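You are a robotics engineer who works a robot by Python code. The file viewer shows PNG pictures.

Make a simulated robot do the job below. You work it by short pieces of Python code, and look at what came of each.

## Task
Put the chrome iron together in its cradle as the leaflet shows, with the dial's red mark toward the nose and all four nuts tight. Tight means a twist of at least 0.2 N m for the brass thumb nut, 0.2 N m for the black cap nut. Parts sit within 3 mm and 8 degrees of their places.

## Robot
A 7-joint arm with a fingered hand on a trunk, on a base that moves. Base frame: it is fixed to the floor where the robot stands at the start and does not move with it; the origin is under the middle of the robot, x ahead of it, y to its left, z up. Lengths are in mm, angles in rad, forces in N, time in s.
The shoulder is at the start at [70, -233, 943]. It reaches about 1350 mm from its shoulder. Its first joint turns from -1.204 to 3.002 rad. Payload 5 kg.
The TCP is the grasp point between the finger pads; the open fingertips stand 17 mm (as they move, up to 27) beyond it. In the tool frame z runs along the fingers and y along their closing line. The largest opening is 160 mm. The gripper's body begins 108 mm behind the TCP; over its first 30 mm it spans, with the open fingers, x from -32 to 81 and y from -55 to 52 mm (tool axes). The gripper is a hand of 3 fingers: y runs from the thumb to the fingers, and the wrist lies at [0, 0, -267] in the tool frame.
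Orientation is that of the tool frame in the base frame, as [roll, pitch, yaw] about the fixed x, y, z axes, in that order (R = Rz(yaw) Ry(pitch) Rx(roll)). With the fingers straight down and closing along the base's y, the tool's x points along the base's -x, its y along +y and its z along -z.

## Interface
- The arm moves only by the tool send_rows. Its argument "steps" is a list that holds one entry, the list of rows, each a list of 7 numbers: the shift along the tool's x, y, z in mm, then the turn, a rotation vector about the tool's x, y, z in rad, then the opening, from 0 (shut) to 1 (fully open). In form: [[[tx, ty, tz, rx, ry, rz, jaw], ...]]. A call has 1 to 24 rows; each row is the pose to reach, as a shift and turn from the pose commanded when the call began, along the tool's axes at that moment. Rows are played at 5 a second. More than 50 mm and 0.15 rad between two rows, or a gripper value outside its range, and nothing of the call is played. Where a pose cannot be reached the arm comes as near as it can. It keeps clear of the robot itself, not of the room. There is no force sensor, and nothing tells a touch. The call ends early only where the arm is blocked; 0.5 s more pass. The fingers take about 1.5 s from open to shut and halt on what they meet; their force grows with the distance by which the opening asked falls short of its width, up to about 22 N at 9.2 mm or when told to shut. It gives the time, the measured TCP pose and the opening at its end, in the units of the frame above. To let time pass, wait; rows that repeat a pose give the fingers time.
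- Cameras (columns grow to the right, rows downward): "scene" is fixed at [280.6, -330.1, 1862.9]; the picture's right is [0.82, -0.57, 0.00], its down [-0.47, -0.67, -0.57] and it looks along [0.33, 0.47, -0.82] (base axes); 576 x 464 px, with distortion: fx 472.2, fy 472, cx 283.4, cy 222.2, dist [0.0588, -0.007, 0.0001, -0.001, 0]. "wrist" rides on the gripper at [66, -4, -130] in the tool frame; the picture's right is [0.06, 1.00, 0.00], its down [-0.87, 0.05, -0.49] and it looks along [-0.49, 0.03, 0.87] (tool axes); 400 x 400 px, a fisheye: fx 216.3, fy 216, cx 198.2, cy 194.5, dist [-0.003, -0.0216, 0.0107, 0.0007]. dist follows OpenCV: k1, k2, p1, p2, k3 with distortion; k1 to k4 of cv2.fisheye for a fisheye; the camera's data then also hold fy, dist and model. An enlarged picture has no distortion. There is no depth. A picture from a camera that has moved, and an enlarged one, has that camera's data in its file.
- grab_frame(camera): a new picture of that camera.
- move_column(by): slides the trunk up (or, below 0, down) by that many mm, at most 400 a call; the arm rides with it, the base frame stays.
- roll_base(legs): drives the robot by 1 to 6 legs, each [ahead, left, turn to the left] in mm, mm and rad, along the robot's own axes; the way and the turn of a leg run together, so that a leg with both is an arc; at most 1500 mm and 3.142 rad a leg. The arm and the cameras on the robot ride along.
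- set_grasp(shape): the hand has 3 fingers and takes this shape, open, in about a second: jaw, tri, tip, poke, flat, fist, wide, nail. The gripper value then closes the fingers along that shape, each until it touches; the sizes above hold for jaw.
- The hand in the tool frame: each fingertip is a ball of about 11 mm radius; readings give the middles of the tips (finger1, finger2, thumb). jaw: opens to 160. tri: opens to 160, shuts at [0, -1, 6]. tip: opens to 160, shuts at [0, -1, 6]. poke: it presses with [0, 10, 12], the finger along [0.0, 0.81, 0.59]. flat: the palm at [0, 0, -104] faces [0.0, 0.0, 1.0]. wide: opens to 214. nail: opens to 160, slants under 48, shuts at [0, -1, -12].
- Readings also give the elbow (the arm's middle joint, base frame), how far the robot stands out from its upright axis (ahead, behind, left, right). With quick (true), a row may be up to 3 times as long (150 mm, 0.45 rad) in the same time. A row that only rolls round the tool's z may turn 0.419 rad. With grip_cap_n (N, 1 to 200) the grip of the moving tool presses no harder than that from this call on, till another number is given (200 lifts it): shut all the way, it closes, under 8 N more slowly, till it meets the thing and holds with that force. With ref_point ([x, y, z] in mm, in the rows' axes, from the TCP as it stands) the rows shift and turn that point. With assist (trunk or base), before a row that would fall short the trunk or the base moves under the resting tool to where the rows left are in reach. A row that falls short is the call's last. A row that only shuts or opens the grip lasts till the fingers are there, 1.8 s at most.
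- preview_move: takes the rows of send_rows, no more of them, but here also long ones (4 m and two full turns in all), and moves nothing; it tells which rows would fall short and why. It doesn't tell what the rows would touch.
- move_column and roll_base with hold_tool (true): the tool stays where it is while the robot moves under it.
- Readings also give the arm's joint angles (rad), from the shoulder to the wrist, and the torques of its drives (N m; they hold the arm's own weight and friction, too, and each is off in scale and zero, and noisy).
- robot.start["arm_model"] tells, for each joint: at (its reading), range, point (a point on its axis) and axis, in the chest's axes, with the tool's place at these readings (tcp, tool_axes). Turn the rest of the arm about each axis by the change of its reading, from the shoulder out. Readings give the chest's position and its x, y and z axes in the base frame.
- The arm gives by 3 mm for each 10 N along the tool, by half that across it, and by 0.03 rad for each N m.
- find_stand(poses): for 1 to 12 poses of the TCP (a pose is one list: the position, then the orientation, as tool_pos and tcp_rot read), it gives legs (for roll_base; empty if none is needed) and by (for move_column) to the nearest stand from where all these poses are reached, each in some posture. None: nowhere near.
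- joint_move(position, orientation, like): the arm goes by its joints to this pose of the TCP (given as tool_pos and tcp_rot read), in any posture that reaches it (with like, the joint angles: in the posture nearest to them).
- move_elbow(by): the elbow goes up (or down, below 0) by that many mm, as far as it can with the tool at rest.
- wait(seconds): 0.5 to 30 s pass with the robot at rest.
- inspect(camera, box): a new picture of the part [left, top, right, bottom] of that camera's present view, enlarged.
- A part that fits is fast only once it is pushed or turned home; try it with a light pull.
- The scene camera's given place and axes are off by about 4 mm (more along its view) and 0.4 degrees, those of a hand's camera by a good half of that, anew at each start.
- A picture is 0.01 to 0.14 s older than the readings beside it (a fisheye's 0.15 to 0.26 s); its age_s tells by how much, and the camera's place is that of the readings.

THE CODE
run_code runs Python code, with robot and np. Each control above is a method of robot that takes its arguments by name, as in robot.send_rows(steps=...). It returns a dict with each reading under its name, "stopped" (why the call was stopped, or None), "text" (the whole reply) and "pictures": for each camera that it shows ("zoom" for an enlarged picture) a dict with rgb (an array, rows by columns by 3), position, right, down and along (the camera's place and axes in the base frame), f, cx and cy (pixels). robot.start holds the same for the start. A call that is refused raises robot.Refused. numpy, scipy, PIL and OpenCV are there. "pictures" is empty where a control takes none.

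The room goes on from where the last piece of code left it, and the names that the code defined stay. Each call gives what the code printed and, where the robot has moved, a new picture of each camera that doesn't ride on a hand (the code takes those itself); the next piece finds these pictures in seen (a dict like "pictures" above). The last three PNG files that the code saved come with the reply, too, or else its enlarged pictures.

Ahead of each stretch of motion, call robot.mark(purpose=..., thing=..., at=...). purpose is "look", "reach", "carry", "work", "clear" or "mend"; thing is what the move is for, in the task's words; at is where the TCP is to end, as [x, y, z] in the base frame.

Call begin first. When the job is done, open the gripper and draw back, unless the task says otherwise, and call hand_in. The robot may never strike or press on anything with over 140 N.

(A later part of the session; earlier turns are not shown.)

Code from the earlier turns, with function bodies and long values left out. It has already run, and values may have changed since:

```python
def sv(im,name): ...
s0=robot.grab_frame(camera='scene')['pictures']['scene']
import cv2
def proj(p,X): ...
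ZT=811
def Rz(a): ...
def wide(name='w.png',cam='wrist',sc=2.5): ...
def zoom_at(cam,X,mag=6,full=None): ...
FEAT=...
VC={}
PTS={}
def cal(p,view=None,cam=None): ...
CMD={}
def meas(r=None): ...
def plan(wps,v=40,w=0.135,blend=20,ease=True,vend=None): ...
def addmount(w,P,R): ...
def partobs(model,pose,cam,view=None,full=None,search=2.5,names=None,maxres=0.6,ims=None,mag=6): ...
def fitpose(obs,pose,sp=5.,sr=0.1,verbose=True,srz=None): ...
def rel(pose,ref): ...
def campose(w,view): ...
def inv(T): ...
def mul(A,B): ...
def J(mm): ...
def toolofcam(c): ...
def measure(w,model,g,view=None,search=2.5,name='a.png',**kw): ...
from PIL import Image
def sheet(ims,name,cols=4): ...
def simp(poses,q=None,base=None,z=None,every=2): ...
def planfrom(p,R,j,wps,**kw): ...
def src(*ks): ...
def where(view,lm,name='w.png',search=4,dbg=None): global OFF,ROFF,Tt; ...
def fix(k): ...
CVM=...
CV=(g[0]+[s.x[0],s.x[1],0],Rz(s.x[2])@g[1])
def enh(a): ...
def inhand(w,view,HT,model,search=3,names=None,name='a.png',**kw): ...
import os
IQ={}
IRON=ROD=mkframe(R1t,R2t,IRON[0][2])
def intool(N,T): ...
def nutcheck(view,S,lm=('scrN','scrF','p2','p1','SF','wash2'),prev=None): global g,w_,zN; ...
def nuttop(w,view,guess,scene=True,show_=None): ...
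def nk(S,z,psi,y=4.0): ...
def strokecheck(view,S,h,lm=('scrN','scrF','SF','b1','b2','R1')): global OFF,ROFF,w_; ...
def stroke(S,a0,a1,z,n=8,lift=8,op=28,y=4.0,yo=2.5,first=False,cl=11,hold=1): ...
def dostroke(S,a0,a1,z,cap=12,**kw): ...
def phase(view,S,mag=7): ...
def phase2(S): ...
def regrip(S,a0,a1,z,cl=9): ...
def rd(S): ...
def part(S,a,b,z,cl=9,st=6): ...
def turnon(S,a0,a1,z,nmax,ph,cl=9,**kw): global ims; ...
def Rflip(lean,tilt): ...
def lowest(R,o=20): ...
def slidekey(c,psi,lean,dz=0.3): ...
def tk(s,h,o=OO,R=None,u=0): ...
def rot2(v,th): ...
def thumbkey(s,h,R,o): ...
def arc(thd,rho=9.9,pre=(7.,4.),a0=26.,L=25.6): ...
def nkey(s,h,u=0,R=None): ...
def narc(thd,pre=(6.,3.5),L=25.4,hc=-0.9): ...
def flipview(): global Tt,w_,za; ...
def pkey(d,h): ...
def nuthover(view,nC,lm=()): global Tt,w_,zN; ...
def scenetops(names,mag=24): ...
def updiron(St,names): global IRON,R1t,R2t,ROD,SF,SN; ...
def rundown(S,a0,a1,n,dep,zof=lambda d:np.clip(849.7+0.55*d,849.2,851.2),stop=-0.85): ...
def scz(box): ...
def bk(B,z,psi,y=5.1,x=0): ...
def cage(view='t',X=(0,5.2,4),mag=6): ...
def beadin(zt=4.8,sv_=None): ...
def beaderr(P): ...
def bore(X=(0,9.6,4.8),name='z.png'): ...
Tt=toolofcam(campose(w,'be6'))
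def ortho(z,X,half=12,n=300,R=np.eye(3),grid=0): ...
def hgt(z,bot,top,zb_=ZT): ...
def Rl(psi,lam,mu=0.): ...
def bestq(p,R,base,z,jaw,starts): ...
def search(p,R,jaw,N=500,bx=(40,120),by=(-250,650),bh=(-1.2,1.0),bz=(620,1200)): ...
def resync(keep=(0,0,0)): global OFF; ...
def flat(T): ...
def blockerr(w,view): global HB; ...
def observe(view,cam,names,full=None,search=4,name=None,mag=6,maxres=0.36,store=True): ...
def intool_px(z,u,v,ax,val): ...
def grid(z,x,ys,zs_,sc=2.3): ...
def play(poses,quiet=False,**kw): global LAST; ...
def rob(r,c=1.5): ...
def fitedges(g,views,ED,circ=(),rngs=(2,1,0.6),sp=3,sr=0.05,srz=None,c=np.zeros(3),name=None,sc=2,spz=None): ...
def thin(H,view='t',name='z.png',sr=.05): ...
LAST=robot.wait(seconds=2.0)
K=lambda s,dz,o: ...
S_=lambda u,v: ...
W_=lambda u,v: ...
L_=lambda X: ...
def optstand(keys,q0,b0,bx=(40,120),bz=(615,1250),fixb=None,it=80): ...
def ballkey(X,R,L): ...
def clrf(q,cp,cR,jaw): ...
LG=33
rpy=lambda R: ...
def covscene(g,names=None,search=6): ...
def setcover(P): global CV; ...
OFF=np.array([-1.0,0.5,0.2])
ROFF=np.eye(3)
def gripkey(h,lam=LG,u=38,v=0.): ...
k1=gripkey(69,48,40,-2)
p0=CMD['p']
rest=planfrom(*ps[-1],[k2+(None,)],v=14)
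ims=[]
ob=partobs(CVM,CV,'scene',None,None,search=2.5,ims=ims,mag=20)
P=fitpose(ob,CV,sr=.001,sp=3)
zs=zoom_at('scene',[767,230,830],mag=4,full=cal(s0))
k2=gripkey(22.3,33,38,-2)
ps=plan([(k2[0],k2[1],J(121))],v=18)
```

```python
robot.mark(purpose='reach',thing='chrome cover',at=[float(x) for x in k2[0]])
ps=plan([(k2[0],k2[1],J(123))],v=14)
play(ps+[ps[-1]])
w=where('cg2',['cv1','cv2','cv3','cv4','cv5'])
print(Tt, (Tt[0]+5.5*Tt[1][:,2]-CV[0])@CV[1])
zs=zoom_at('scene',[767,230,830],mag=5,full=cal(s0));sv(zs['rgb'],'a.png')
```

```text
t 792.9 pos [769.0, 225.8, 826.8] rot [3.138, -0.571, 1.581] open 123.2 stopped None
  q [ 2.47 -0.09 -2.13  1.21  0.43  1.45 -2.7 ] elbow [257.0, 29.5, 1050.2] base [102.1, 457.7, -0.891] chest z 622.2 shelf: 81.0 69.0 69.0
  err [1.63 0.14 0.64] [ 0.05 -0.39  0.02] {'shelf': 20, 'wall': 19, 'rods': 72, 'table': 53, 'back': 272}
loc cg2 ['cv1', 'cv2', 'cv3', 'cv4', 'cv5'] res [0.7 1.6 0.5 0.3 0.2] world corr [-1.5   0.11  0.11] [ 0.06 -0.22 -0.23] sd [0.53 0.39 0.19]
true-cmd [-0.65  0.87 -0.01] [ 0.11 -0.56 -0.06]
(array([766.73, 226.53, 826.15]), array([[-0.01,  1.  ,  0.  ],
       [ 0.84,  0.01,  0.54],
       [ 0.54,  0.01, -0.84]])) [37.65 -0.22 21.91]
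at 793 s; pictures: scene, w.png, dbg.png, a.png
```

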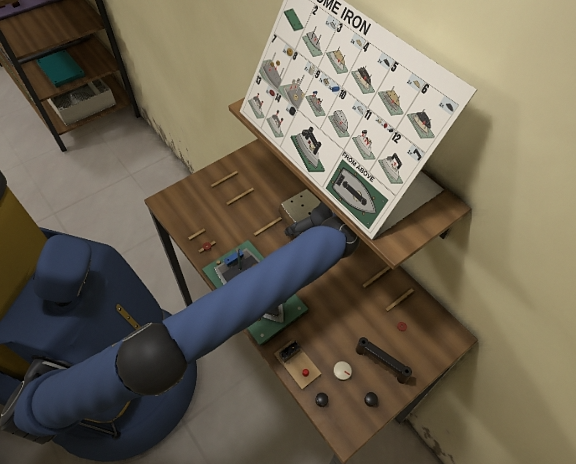

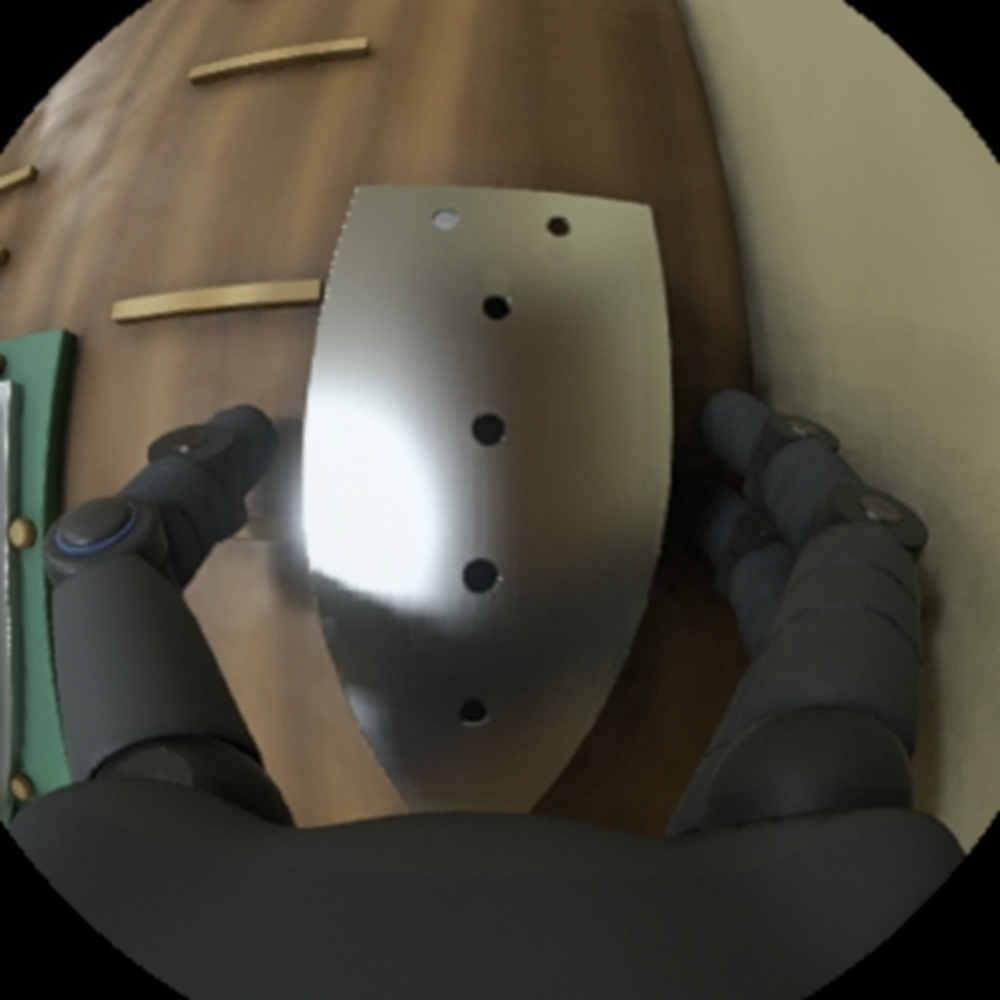

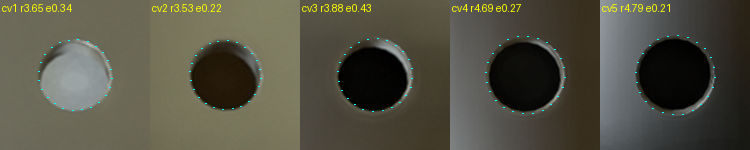

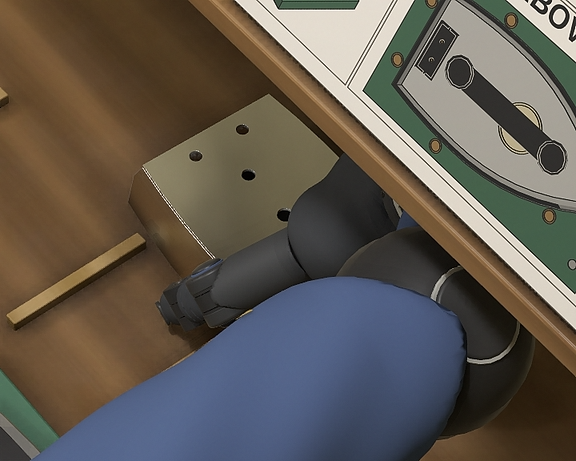

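```python
p,R=CMD['p'].copy(),CMD['R'].copy()
play([(p,R,J(113)),(p,R,J(104)),(p,R,J(94)),(p,R,J(94)),(p,R,J(94))])
w=wide();addmount(w,*meas())
VC['cg3']=VC['cg2'].copy()
Pc=measure(w,CVM,CV,'cg3',search=4,name='dbg.png');print(rel(Pc,CV))
T=toolofcam(campose(w,'cg3'));HC=mul(inv(T),Pc);print(HC)
zs=zoom_at('scene',[767,230,830],mag=5,full=cal(s0));sv(zs['rgb'],'a.png')
print(LAST['text'])
```

```text
t 795.0 pos [769.3, 225.8, 827.3] rot [-3.141, -0.571, 1.578] open 100.2 stopped None
  q [ 2.47 -0.09 -2.13  1.21  0.43  1.45 -2.7 ] elbow [257.0, 29.5, 1050.2] base [102.2, 457.7, -0.891] chest z 622.2 shelf: 80.0 68.0 68.0
  err [1.93 0.14 1.14] [ 0.05 -0.19 -0.03] {'shelf': 19, 'wall': 19, 'rods': 73, 'table': 53, 'back': 272}
fit n 6 res [1.2 2.4 0.7 1.4 1.6 0.6] sd [0.03 0.05 0.1 ] [0.14 0.43 0.04]
(array([0.6 , 2.  , 0.83]), array([-0.41, -0.12, -0.32]))
(array([20.21,  1.8 , 45.11]), array([[-0.84, -0.01,  0.54],
       [-0.01,  1.  ,  0.01],
       [-0.54,  0.01, -0.84]]))
clock: 795.0
tool_pos: [769.3, 225.8, 827.3]
tcp_rot: [-3.141, -0.571, 1.578]
opening: 100.2
shape: jaw
fingertips: [[15.4, 61.6, 6.7], [-15.2, 61.9, 5.9], [-0.4, -59.9, 4.6]]
joint angles: [2.47, -0.087, -2.128, 1.206, 0.429, 1.447, -2.697]
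joint torques: [42.92, 16.26, 9.78, -14.11, 0.92, 0.14, -0.03]
elbow: [257.0, 29.5, 1050.2]
joints allow a turn about the tool's z of: [6.283, -1.222]
trunk travel left (down, up): [-13.0, 927.0]
robot x, y, heading: [102.2, 457.7, -0.891]
stands out: [774.0, 280.0, 447.0, 309.0]
chest position: [104.4, 458.5, 622.2]
chest axes: [[0.6301, -0.7765, -0.004], [0.7765, 0.6301, 0.0007], [0.002, -0.0035, 1.0]]
at 795 s; pictures: scene, w.png, dbg.png, a.png
```

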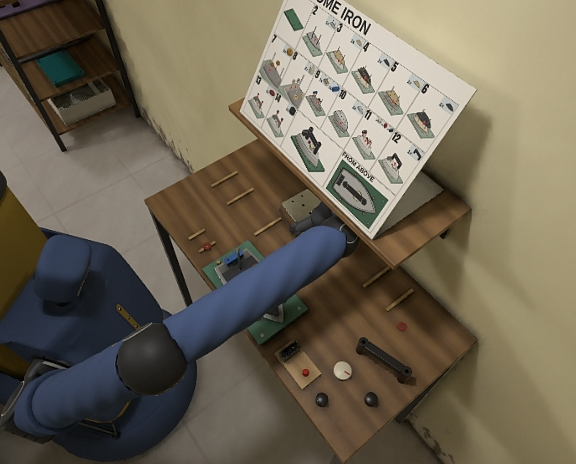

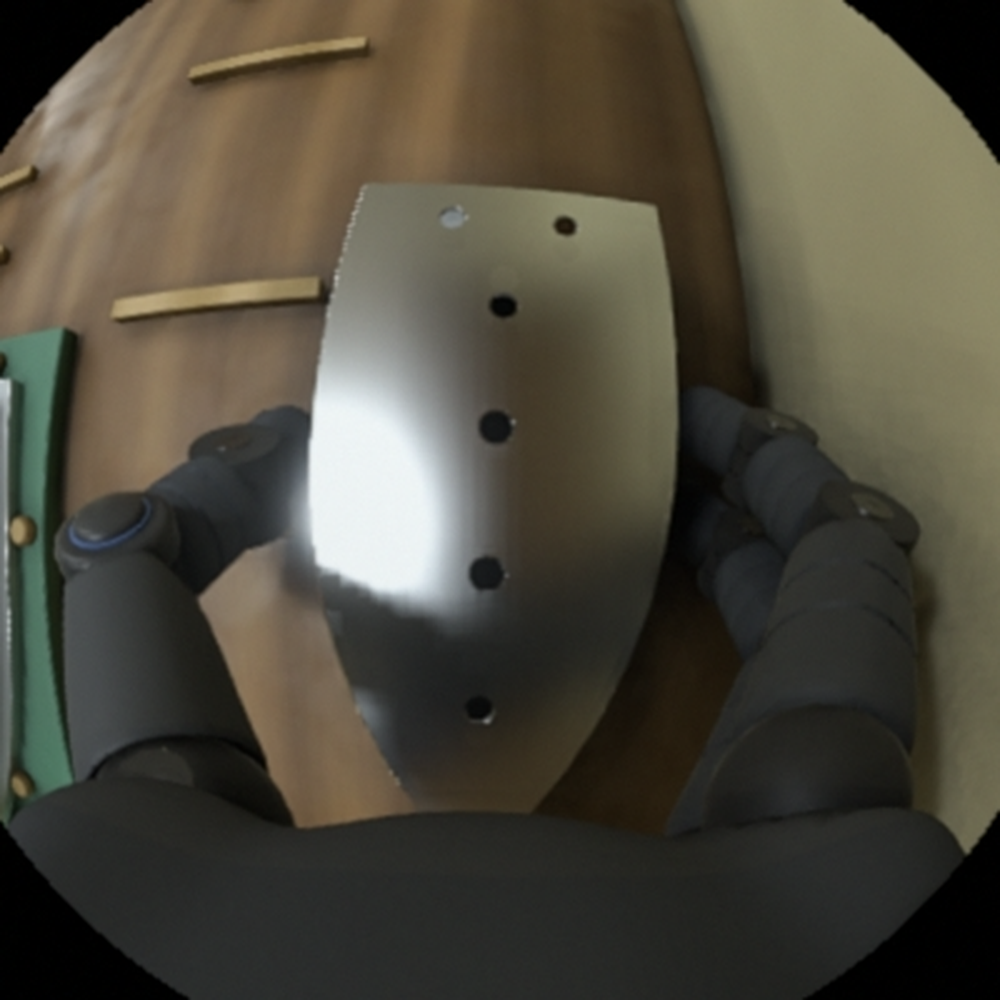

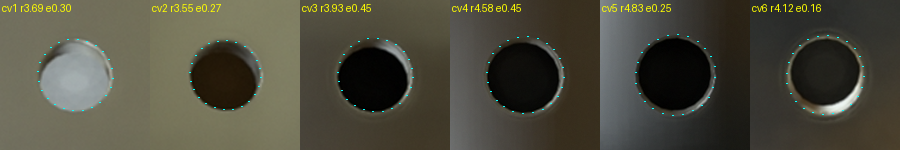

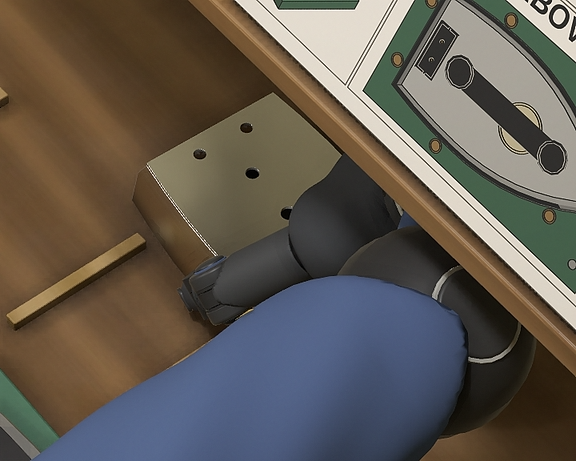

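```python
robot.mark(purpose='carry',thing='chrome cover',at=[529,166,850])
p,R=CMD['p'].copy(),CMD['R'].copy()
ps=[(p,R,J(86)),(p+[0,0,2],R,J(86)),(p+[0,0,6],R,J(86)),(p+[0,0,10],R,J(86)),(p+[0,0,10],R,J(86)),(p+[0,0,10],R,J(86))]
simp(ps,every=0)
play(ps)
w=wide();addmount(w,*meas())
HC2,Pc2=inhand(w,'cg4',HC,CVM,search=4,name='dbg.png');print(rel(Pc2,CV))
zs=zoom_at('scene',[767,230,830],mag=5,full=cal(s0));sv(zs['rgb'],'a.png')
print(LAST['text'])
```

```text
worst {'shelf': 15, 'wall': 11, 'rods': 70, 'table': 49, 'back': 273, 'm': 17}
t 796.4 pos [768.3, 226.4, 834.7] rot [-3.136, -0.571, 1.575] open 98.6 stopped None
  q [ 2.47 -0.09 -2.11  1.19  0.42  1.47 -2.68] elbow [257.4, 27.7, 1044.2] base [102.1, 457.7, -0.891] chest z 622.2 shelf: 75.0 61.0 61.0
  err [ 0.93  0.74 -1.46] [ 0.05  0.05 -0.04] {'shelf': 14, 'wall': 19, 'rods': 75, 'table': 60, 'back': 272}
fit n 5 res [1.3 2.2 1.1 0.8 0.3] sd [0.04 0.07 0.1 ] [0.17 0.43 0.04]
in hand change (array([-0.19, -0.62,  0.36]), array([-0.12,  0.76, -0.05]))
(array([-0.91,  1.23,  8.64]), array([-0.99,  0.64, -0.19]))
clock: 796.4
tool_pos: [768.3, 226.4, 834.7]
tcp_rot: [-3.136, -0.571, 1.575]
opening: 98.6
shape: jaw
fingertips: [[15.0, 61.2, 6.1], [-14.9, 60.9, 6.5], [-0.4, -59.9, 4.6]]
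joint angles: [2.466, -0.087, -2.114, 1.192, 0.424, 1.466, -2.684]
joint torques: [44.74, 17.72, 12.11, -16.53, 1.18, -0.48, -0.18]
elbow: [257.4, 27.7, 1044.2]
joints allow a turn about the tool's z of: [3.84, -1.222]
trunk travel left (down, up): [-13.0, 927.0]
robot x, y, heading: [102.1, 457.7, -0.891]
stands out: [774.0, 280.0, 446.0, 308.0]
chest position: [104.5, 458.4, 622.2]
chest axes: [[0.6301, -0.7765, -0.0042], [0.7765, 0.6301, 0.0006], [0.0022, -0.0036, 1.0]]
at 796 s; pictures: scene, w.png, dbg.png, a.png
```

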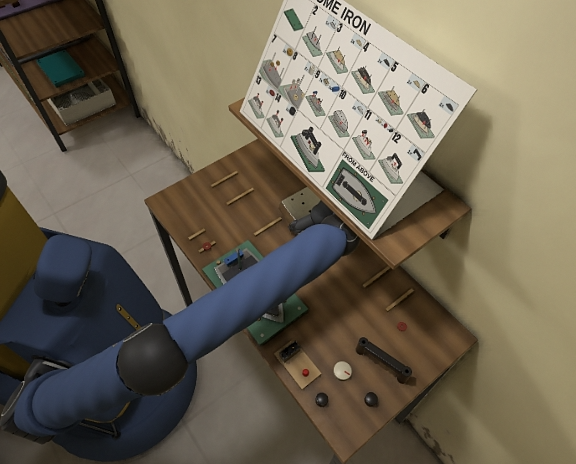

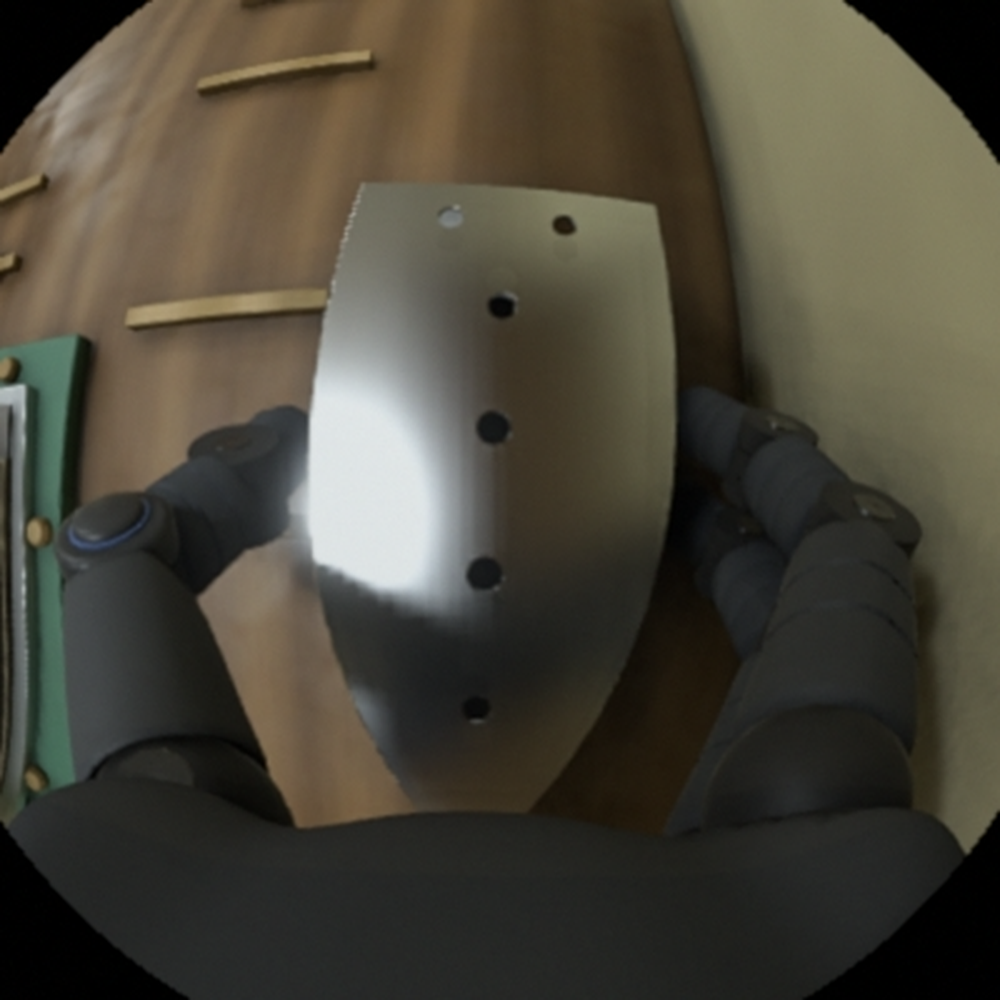

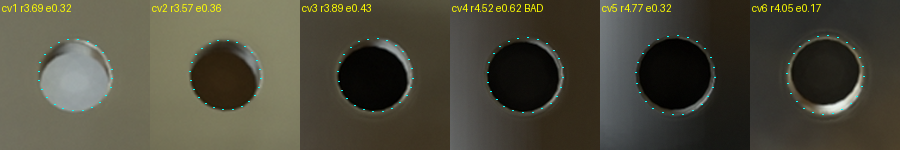

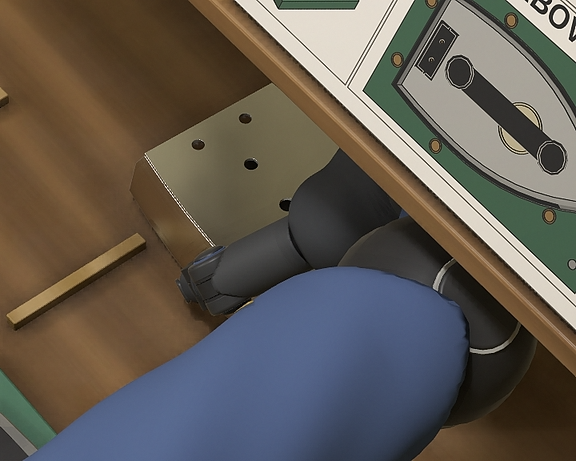

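```python
HC=HC2
def covtool(P): return mul(P,inv(HC))
p,R=CMD['p'].copy(),CMD['R'].copy()
Rlev=covtool(CV)[1];print(rpy(Rlev),rpy(R))
def Ry_(psi): return Rz(np.radians(psi-90.5))@R
wps=[(p+[-2,0,3.5],R,None,6),([735,229,841],Ry_(82),None,12),([690,232,843],Ry_(70),None,12),([672,232,862],Ry_(68),None,12)]
ps=plan(wps,w=0.06)
qq=simp(ps,every=1)
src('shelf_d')
```

```text
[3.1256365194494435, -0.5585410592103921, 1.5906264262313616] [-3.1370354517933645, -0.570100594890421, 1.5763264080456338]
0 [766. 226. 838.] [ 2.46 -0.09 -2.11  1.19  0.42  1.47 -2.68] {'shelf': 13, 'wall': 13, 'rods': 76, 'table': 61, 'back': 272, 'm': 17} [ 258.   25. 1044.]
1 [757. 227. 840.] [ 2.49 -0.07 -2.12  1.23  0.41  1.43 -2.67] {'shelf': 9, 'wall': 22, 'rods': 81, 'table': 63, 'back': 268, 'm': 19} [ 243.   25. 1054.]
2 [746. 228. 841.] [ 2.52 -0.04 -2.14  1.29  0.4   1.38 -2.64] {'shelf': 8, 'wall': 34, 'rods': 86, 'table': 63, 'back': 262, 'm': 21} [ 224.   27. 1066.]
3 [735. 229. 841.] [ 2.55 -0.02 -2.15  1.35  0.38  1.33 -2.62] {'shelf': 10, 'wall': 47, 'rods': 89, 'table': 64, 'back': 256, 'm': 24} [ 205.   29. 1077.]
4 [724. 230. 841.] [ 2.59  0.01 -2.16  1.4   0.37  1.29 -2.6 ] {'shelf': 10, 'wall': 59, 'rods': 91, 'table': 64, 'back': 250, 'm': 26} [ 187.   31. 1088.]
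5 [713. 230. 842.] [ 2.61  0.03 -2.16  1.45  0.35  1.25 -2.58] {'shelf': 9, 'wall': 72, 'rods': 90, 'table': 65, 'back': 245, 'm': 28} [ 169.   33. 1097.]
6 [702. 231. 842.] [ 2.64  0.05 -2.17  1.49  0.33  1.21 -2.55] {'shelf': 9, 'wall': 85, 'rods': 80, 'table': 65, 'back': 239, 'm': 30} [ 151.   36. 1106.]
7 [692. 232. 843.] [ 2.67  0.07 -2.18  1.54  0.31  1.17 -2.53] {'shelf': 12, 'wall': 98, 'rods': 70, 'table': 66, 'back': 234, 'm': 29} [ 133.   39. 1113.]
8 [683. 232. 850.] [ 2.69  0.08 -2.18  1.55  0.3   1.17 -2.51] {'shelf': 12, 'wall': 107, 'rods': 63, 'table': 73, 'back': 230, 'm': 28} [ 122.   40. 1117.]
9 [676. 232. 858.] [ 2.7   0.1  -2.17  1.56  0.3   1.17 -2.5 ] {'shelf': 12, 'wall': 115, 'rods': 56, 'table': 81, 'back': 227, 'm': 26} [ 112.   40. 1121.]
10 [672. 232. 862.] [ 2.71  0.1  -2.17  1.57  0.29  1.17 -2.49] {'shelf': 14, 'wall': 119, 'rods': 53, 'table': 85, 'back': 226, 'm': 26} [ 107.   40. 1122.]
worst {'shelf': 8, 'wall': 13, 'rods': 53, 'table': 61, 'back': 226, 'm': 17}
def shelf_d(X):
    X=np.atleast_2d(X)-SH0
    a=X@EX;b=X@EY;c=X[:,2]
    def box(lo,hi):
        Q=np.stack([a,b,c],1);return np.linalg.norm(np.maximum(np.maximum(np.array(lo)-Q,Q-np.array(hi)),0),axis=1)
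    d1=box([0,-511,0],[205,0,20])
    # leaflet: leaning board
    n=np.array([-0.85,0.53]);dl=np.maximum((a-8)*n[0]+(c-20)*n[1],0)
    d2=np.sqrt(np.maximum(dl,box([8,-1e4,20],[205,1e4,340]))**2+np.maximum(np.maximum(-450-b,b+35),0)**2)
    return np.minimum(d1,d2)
at 796 s; pictures: none, as the robot has not moved
```

```python
wps=[(p+[-2,0,2.5],R,None,6),([735,229,839.5],Ry_(82),None,14),([692,232,841],Ry_(70),None,14),([672,232,858],Ry_(68),None,14)]
ps=plan(wps,w=0.07)
qq=simp(ps,every=0)
play(ps[:5]+[ps[4]]*0)
print(LAST['joint torques'])
play(ps[5:]+[ps[-1]]*2)
w=wide();addmount(w,*meas())
HC3,Pc3=inhand(w,'cg5',HC,CVM,search=4,name='dbg.png');print(Pc3,rpy(Pc3[1]))
print(LAST['fingertips'],LAST['joint torques'])
```

```text
worst {'shelf': 9, 'wall': 14, 'rods': 53, 'table': 61, 'back': 226, 'm': 17}
t 797.9 pos [712.8, 230.8, 838.8] rot [-3.136, -0.569, 1.317] open 98.6 stopped None
  q [ 2.62  0.03 -2.17  1.46  0.35  1.24 -2.57] elbow [165.6, 35.5, 1102.5] base [102.2, 457.7, -0.891] chest z 622.2 shelf: 98.0 56.0 56.0
  err [ 0.1   0.24 -1.48] [-0.05  0.06 -0.1 ] {'shelf': 10, 'wall': 81, 'rods': 92, 'table': 64, 'back': 243}
[39.37, 15.09, 10.77, -18.89, 1.34, -0.59, -0.24]
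t 799.1 pos [671.0, 230.4, 856.8] rot [-3.132, -0.568, 1.186] open 98.5 stopped None
  q [ 2.71  0.1  -2.17  1.57  0.3   1.17 -2.49] elbow [106.0, 41.8, 1124.1] base [102.2, 457.7, -0.891] chest z 622.2 shelf: 143.0 63.0 63.0
  err [-1.  -1.6 -1.2] [-0.02  0.27  0.29] {'shelf': 16, 'wall': 127, 'rods': 56, 'table': 82, 'back': 225}
fit n 6 res [2.  1.8 1.9 0.5 2.3 1.1] sd [0.04 0.04 0.1 ] [0.21 0.4  0.04]
in hand change (array([-0.01, -0.2 , -0.09]), array([-0.21, -0.1 ,  0.05]))
(array([688.05, 269.3 , 829.58]), array([[-0.38,  0.93,  0.02],
       [-0.93, -0.38, -0.02],
       [-0.01, -0.03,  1.  ]])) [-0.0260597091857262, 0.008212398838615798, -1.9571542579771055]
[[14.8, 59.7, 6.0], [-14.9, 60.9, 6.5], [-0.4, -59.9, 4.6]] [34.74, 11.16, 10.38, -18.71, 1.38, -0.63, -0.12]
at 799 s; pictures: scene, w.png, dbg.png
```

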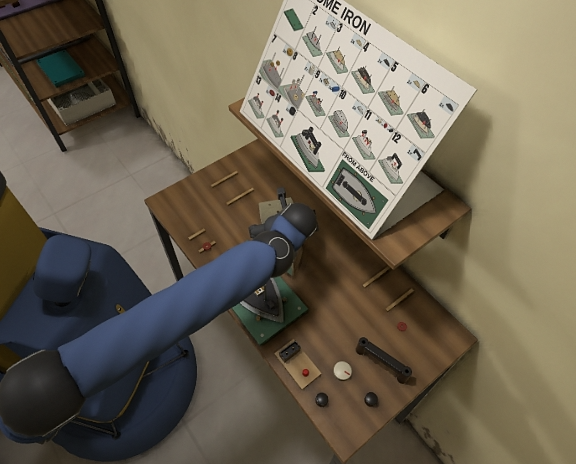

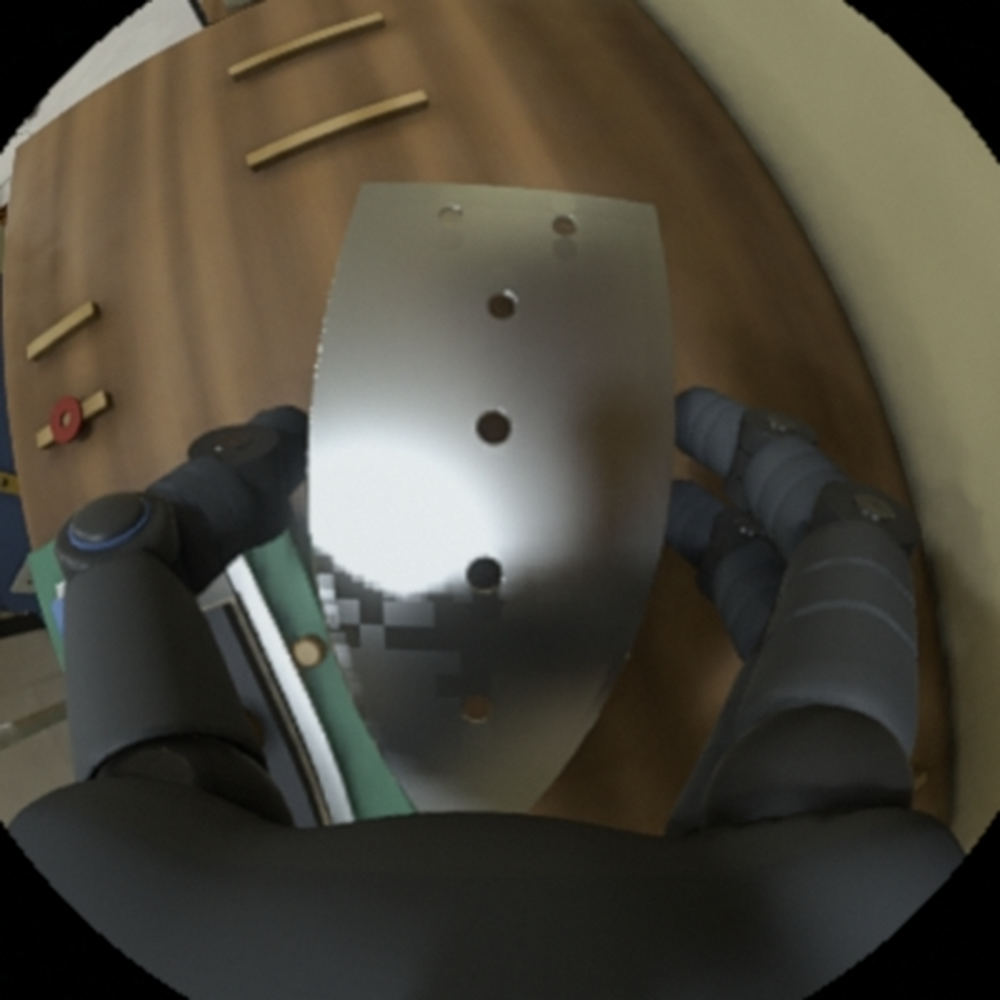

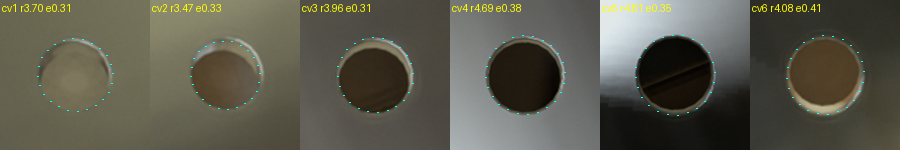

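```python
HC=HC3
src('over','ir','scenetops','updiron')
print(IRON,IQ)
wc=cal(w,'cg5');T=toolofcam(campose(w,'cg5'))
Pseat=(np.r_[IRON[0][:2],0],IRON[1])
def covat(zb): return (np.r_[IRON[0][:2],zb],IRON[1])
Th=covtool(covat(926));print(Th,rpy(Th[1]))
im=np.array(Image.open('w.png')).copy()
for i,(pp,psi) in enumerate([([640,225,900],68),([620,215,945],70),([600,200,955],76),([620,180,950],80),([620,160,950],90),([590,170,955],85)]):
    Tk=(np.array(pp,float),Rz(np.radians(psi-92.2))@Th[1])
    for n in ['R1','R2']:
        X=PTS[n];Xl=T[0]+T[1]@(Tk[1].T@(X-Tk[0]));u,v=proj(wc,Xl)
        cv2.circle(im,(int(u*2.5),int(v*2.5)),5,(255,0,0),-1);cv2.putText(im,'%d%s'%(i,n),(int(u*2.5)+5,int(v*2.5)),0,0.6,(255,255,0),2)
sv(im,'a.png')
```

```text
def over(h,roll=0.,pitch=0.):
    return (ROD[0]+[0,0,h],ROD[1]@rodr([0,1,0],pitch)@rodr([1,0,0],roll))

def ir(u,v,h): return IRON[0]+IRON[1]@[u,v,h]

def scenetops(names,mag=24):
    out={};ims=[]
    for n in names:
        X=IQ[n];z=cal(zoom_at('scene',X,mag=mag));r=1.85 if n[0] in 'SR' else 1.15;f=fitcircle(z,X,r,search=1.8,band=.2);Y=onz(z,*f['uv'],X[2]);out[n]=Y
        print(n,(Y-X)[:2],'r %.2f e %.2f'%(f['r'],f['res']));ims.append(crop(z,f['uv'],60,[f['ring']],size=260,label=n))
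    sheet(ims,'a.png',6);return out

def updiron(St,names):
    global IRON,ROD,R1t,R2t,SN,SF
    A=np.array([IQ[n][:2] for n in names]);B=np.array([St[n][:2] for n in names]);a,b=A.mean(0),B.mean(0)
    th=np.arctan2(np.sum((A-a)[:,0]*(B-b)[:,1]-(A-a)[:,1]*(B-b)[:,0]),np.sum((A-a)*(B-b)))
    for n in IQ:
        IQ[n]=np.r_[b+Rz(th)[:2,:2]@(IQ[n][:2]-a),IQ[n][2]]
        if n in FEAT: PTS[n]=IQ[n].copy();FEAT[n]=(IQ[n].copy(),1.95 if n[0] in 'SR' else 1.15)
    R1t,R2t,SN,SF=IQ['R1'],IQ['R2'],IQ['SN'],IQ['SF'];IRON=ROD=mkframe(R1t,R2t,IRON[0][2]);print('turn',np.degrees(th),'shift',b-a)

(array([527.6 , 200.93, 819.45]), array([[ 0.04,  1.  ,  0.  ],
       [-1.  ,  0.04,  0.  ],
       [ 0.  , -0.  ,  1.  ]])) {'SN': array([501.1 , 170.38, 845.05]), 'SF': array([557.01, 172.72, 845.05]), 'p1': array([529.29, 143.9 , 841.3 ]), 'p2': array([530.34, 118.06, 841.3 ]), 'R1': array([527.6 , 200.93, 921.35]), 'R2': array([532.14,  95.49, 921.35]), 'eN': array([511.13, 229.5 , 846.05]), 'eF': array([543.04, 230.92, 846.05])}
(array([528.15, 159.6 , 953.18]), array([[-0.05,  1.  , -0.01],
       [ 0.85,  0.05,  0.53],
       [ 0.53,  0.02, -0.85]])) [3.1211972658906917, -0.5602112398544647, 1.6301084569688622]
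at 799 s; pictures: a.png
```

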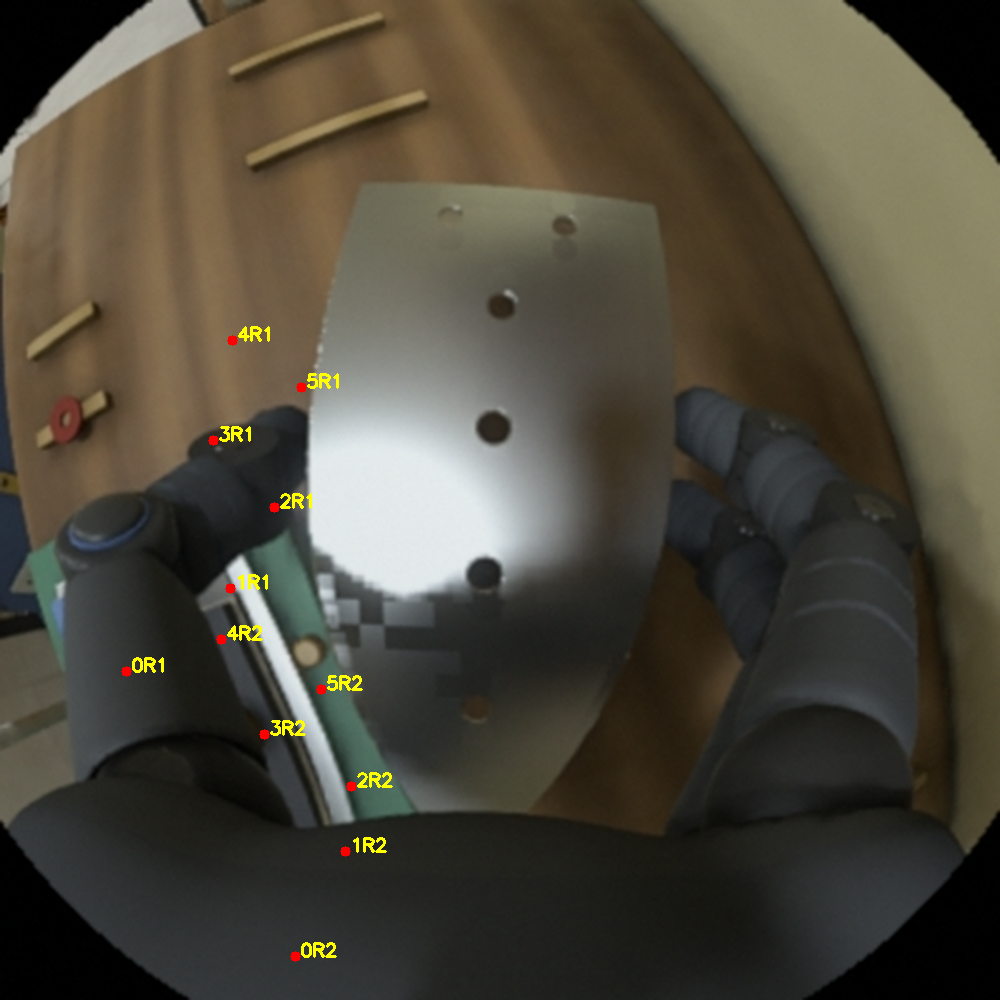

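```python
def Rc_(psi): return ROFF.T@Rz(np.radians(psi-92.4))@Th[1]
wps=[([645,226,895],Rc_(68),None,22),([622,205,945],Rc_(74),None,22),([596,163,958],Rc_(90),None,22)]
ps=plan(wps,w=0.09)
qq=simp(ps,every=1)
# cover outline distance to rods along the path
OUT=np.array([[-46,-48],[0,-54.5],[40,-54.5],[70,-50.7],[109,-38],[140,-22],[169,-3]]);OUT=np.vstack([OUT,OUT[::-1]*[1,-1]])
def covrod(T):
    P=mul(T,HC);o=[]
    for n in ['R1','R2']:
        L=P[1].T@(PTS[n]-P[0]);o.append((round(-cv2.pointPolygonTest(OUT.astype(np.float32),(float(L[0]),float(L[1])),True)),round(-L[2])))
    return o
for p_,R_,j in ps: print(covrod((p_+OFF,ROFF@R_)))
ps2=planfrom((ps[-1][0],ps[-1][1],ps[-1][2]),[(Th[0],Rc_(92.4),None,22),(Th[0]-[0,0,105],None,None,22)]) if False else None
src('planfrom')
```

```text
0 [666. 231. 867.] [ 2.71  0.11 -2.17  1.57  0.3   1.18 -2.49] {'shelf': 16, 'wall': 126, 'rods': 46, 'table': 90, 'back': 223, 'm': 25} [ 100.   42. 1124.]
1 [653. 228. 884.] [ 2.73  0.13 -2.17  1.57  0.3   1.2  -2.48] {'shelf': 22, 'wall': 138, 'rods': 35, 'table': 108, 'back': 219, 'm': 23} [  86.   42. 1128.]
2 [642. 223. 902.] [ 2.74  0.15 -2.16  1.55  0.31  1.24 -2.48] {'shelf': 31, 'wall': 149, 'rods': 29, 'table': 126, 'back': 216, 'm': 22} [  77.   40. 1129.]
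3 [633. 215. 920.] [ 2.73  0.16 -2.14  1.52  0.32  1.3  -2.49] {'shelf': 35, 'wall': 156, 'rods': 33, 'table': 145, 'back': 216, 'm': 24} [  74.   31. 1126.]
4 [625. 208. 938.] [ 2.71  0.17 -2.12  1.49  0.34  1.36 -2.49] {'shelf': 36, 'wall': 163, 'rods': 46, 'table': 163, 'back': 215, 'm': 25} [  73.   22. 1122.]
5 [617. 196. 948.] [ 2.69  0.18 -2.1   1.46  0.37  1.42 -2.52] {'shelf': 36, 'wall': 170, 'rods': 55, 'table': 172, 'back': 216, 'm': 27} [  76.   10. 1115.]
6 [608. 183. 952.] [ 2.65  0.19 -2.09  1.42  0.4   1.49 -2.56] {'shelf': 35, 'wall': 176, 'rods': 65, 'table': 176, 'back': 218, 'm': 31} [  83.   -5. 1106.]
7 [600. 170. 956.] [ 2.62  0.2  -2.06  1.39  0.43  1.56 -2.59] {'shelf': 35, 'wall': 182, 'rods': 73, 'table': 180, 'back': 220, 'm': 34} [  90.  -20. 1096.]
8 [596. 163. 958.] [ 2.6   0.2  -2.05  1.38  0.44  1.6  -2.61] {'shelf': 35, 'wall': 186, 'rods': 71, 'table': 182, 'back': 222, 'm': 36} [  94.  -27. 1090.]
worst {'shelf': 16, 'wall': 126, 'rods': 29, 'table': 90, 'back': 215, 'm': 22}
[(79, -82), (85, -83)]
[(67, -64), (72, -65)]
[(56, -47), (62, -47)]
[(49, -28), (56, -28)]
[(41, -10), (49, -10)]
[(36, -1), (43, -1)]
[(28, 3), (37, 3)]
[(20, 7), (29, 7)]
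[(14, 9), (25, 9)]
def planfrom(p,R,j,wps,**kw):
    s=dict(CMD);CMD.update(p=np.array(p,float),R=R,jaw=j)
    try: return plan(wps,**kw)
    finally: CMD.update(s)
at 799 s; pictures: none, as the robot has not moved
```

```python
play(ps+[ps[-1]]*2)
w=where('cg6',['R1','R2','wash2'],search=4,dbg='a.png')
g=mul(Tt,HC);Pc=measure(w,CVM,g,'cg6',search=3,name='dbg.png');H_=mul(inv(Tt),Pc);print(rel(H_,HC),Pc,rpy(Pc[1]))
```

```text
t 801.4 pos [597.0, 162.6, 958.7] rot [3.125, -0.561, 1.588] open 98.0 stopped None
  q [ 2.6   0.2  -2.05  1.38  0.45  1.59 -2.6 ] elbow [93.5, -25.1, 1094.6] base [102.1, 457.7, -0.891] chest z 622.2 shelf: 160.0 89.0 75.0
  err [ 1.  -0.4  0.7] [ 0.15 -0.38  0.05] {'shelf': 36, 'wall': 193, 'rods': 73, 'table': 184, 'back': 221}
loc cg6 ['R1', 'R2', 'wash2'] res [0.1 0.1 0.1] world corr [-0.85 -0.69 -1.58] [ 0.08 -0.22  0.08] sd [0.4  0.27 0.25]
true-cmd [ 0.58  0.11 -1.62] [ 0.21 -0.54 -0.03]
fit n 6 res [1.8 0.7 1.2 1.5 0.6 1.2] sd [0.03 0.05 0.1 ] [0.14 0.43 0.04]
(array([ 0.17,  0.08, -0.6 ]), array([ 0.12, -0.65,  0.01])) (array([597.82, 204.3 , 928.68]), array([[ 0.  ,  1.  , -0.  ],
       [-1.  ,  0.  ,  0.01],
       [ 0.01,  0.  ,  1.  ]])) [0.0017171667744196872, -0.009561465876337882, -1.568980689503923]
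at 801 s; pictures: scene, w.png, a.png, dbg.png
```

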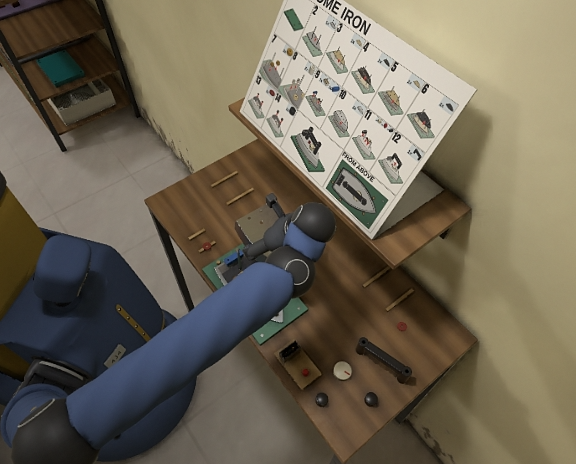

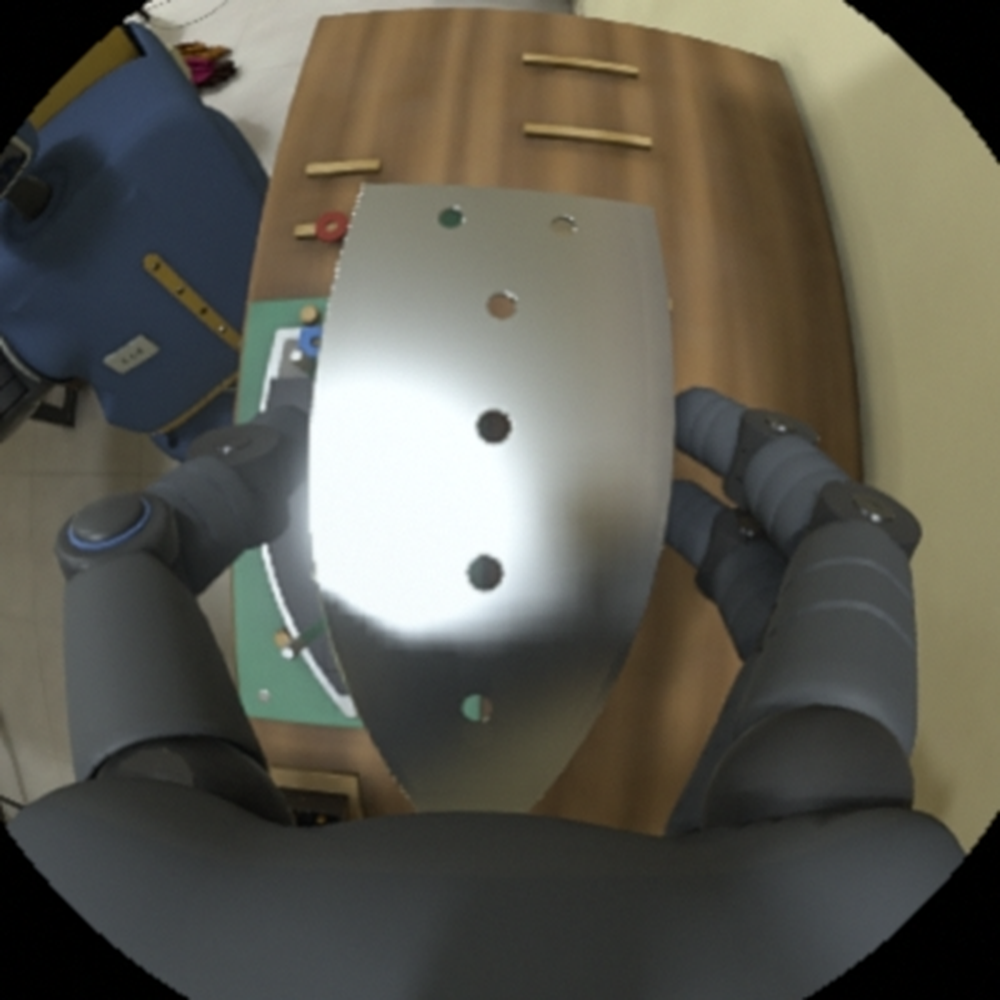

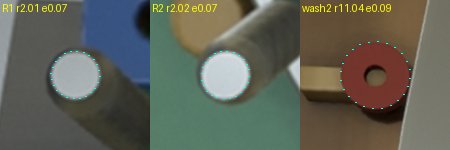

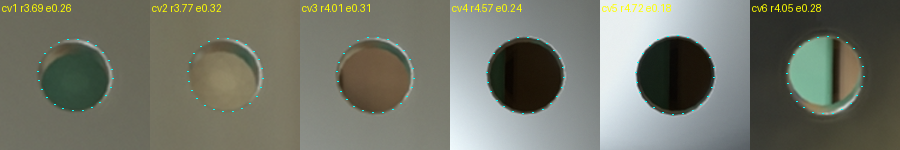

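```python
HC=H_
def ckey(zb,d=(0,0,0)):
    P=(np.r_[IRON[0][:2],zb]+np.array(d)+IRON[1]@[-0.15,0,0],IRON[1]);return fix(covtool(P))
ka=ckey(929);kb=ckey(889)
ps=plan([(ka[0]+[4,0,0],ka[1],None,22),(kb[0],kb[1],None,16)],w=0.09)
simp(ps,every=0)
for p_,R_,j in ps: print(covrod((p_+OFF,ROFF@R_)))
play(ps+[ps[-1]]*2)
w=wide();addmount(w,*meas());VC['cg7']=VC['cg6'].copy()
T=toolofcam(campose(w,'cg7'));g=mul(T,HC);Pc=measure(w,CVM,g,'cg7',search=3,name='dbg.png');print(rel(Pc,covat(889)))
wc=cal(w,'cg7');ims=[]
for n,h in [('R1','cv3'),('R2','cv6')]:
    z=cal(zoom_at('wrist',PTS[n],mag=12,full=wc),'cg7');ims.append(enh(ortho(z,PTS[n],half=10,n=450,grid=0)))
    cv2.circle(ims[-1],(225,225),45,(255,0,0),1)
for n in ['R1','R2']:
    z=cal(zoom_at('scene',PTS[n],mag=12));ims.append(enh(ortho(z,PTS[n],half=20,n=450,grid=0)));cv2.circle(ims[-1],(225,225),22,(255,0,0),1)
sheet(ims,'a.png',4)
```

```text
worst {'shelf': 44, 'wall': 196, 'rods': 63, 'table': 141, 'back': 201, 'm': 29}
[(5, 7), (17, 8)]
[(-15, 7), (-2, 8)]
[(-35, 8), (-19, 8)]
[(-46, 3), (-32, 3)]
[(-46, -11), (-33, -11)]
[(-46, -25), (-35, -25)]
[(-46, -32), (-35, -32)]
t 803.5 pos [528.5, 159.7, 916.1] rot [3.135, -0.575, 1.627] open 97.9 stopped None
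  q [ 2.67  0.3  -2.13  1.58  0.53  1.53 -2.62] elbow [30.5, -30.8, 1101.8] base [102.1, 457.7, -0.891] chest z 622.6 shelf: 220.0 139.0 139.0
  err [ 0.96  0.2  -1.83] [0.38 0.02 0.23] {'shelf': 92, 'wall': 261, 'rods': 57, 'table': 142, 'back': 201}
fit n 6 res [2.  1.  0.8 1.3 0.3 0.7] sd [0.03 0.05 0.1 ] [0.14 0.43 0.04]
(array([ 0.49, -1.64, -0.77]), array([0.01, 0.11, 0.28]))
at 804 s; pictures: scene, w.png, dbg.png, a.png
```

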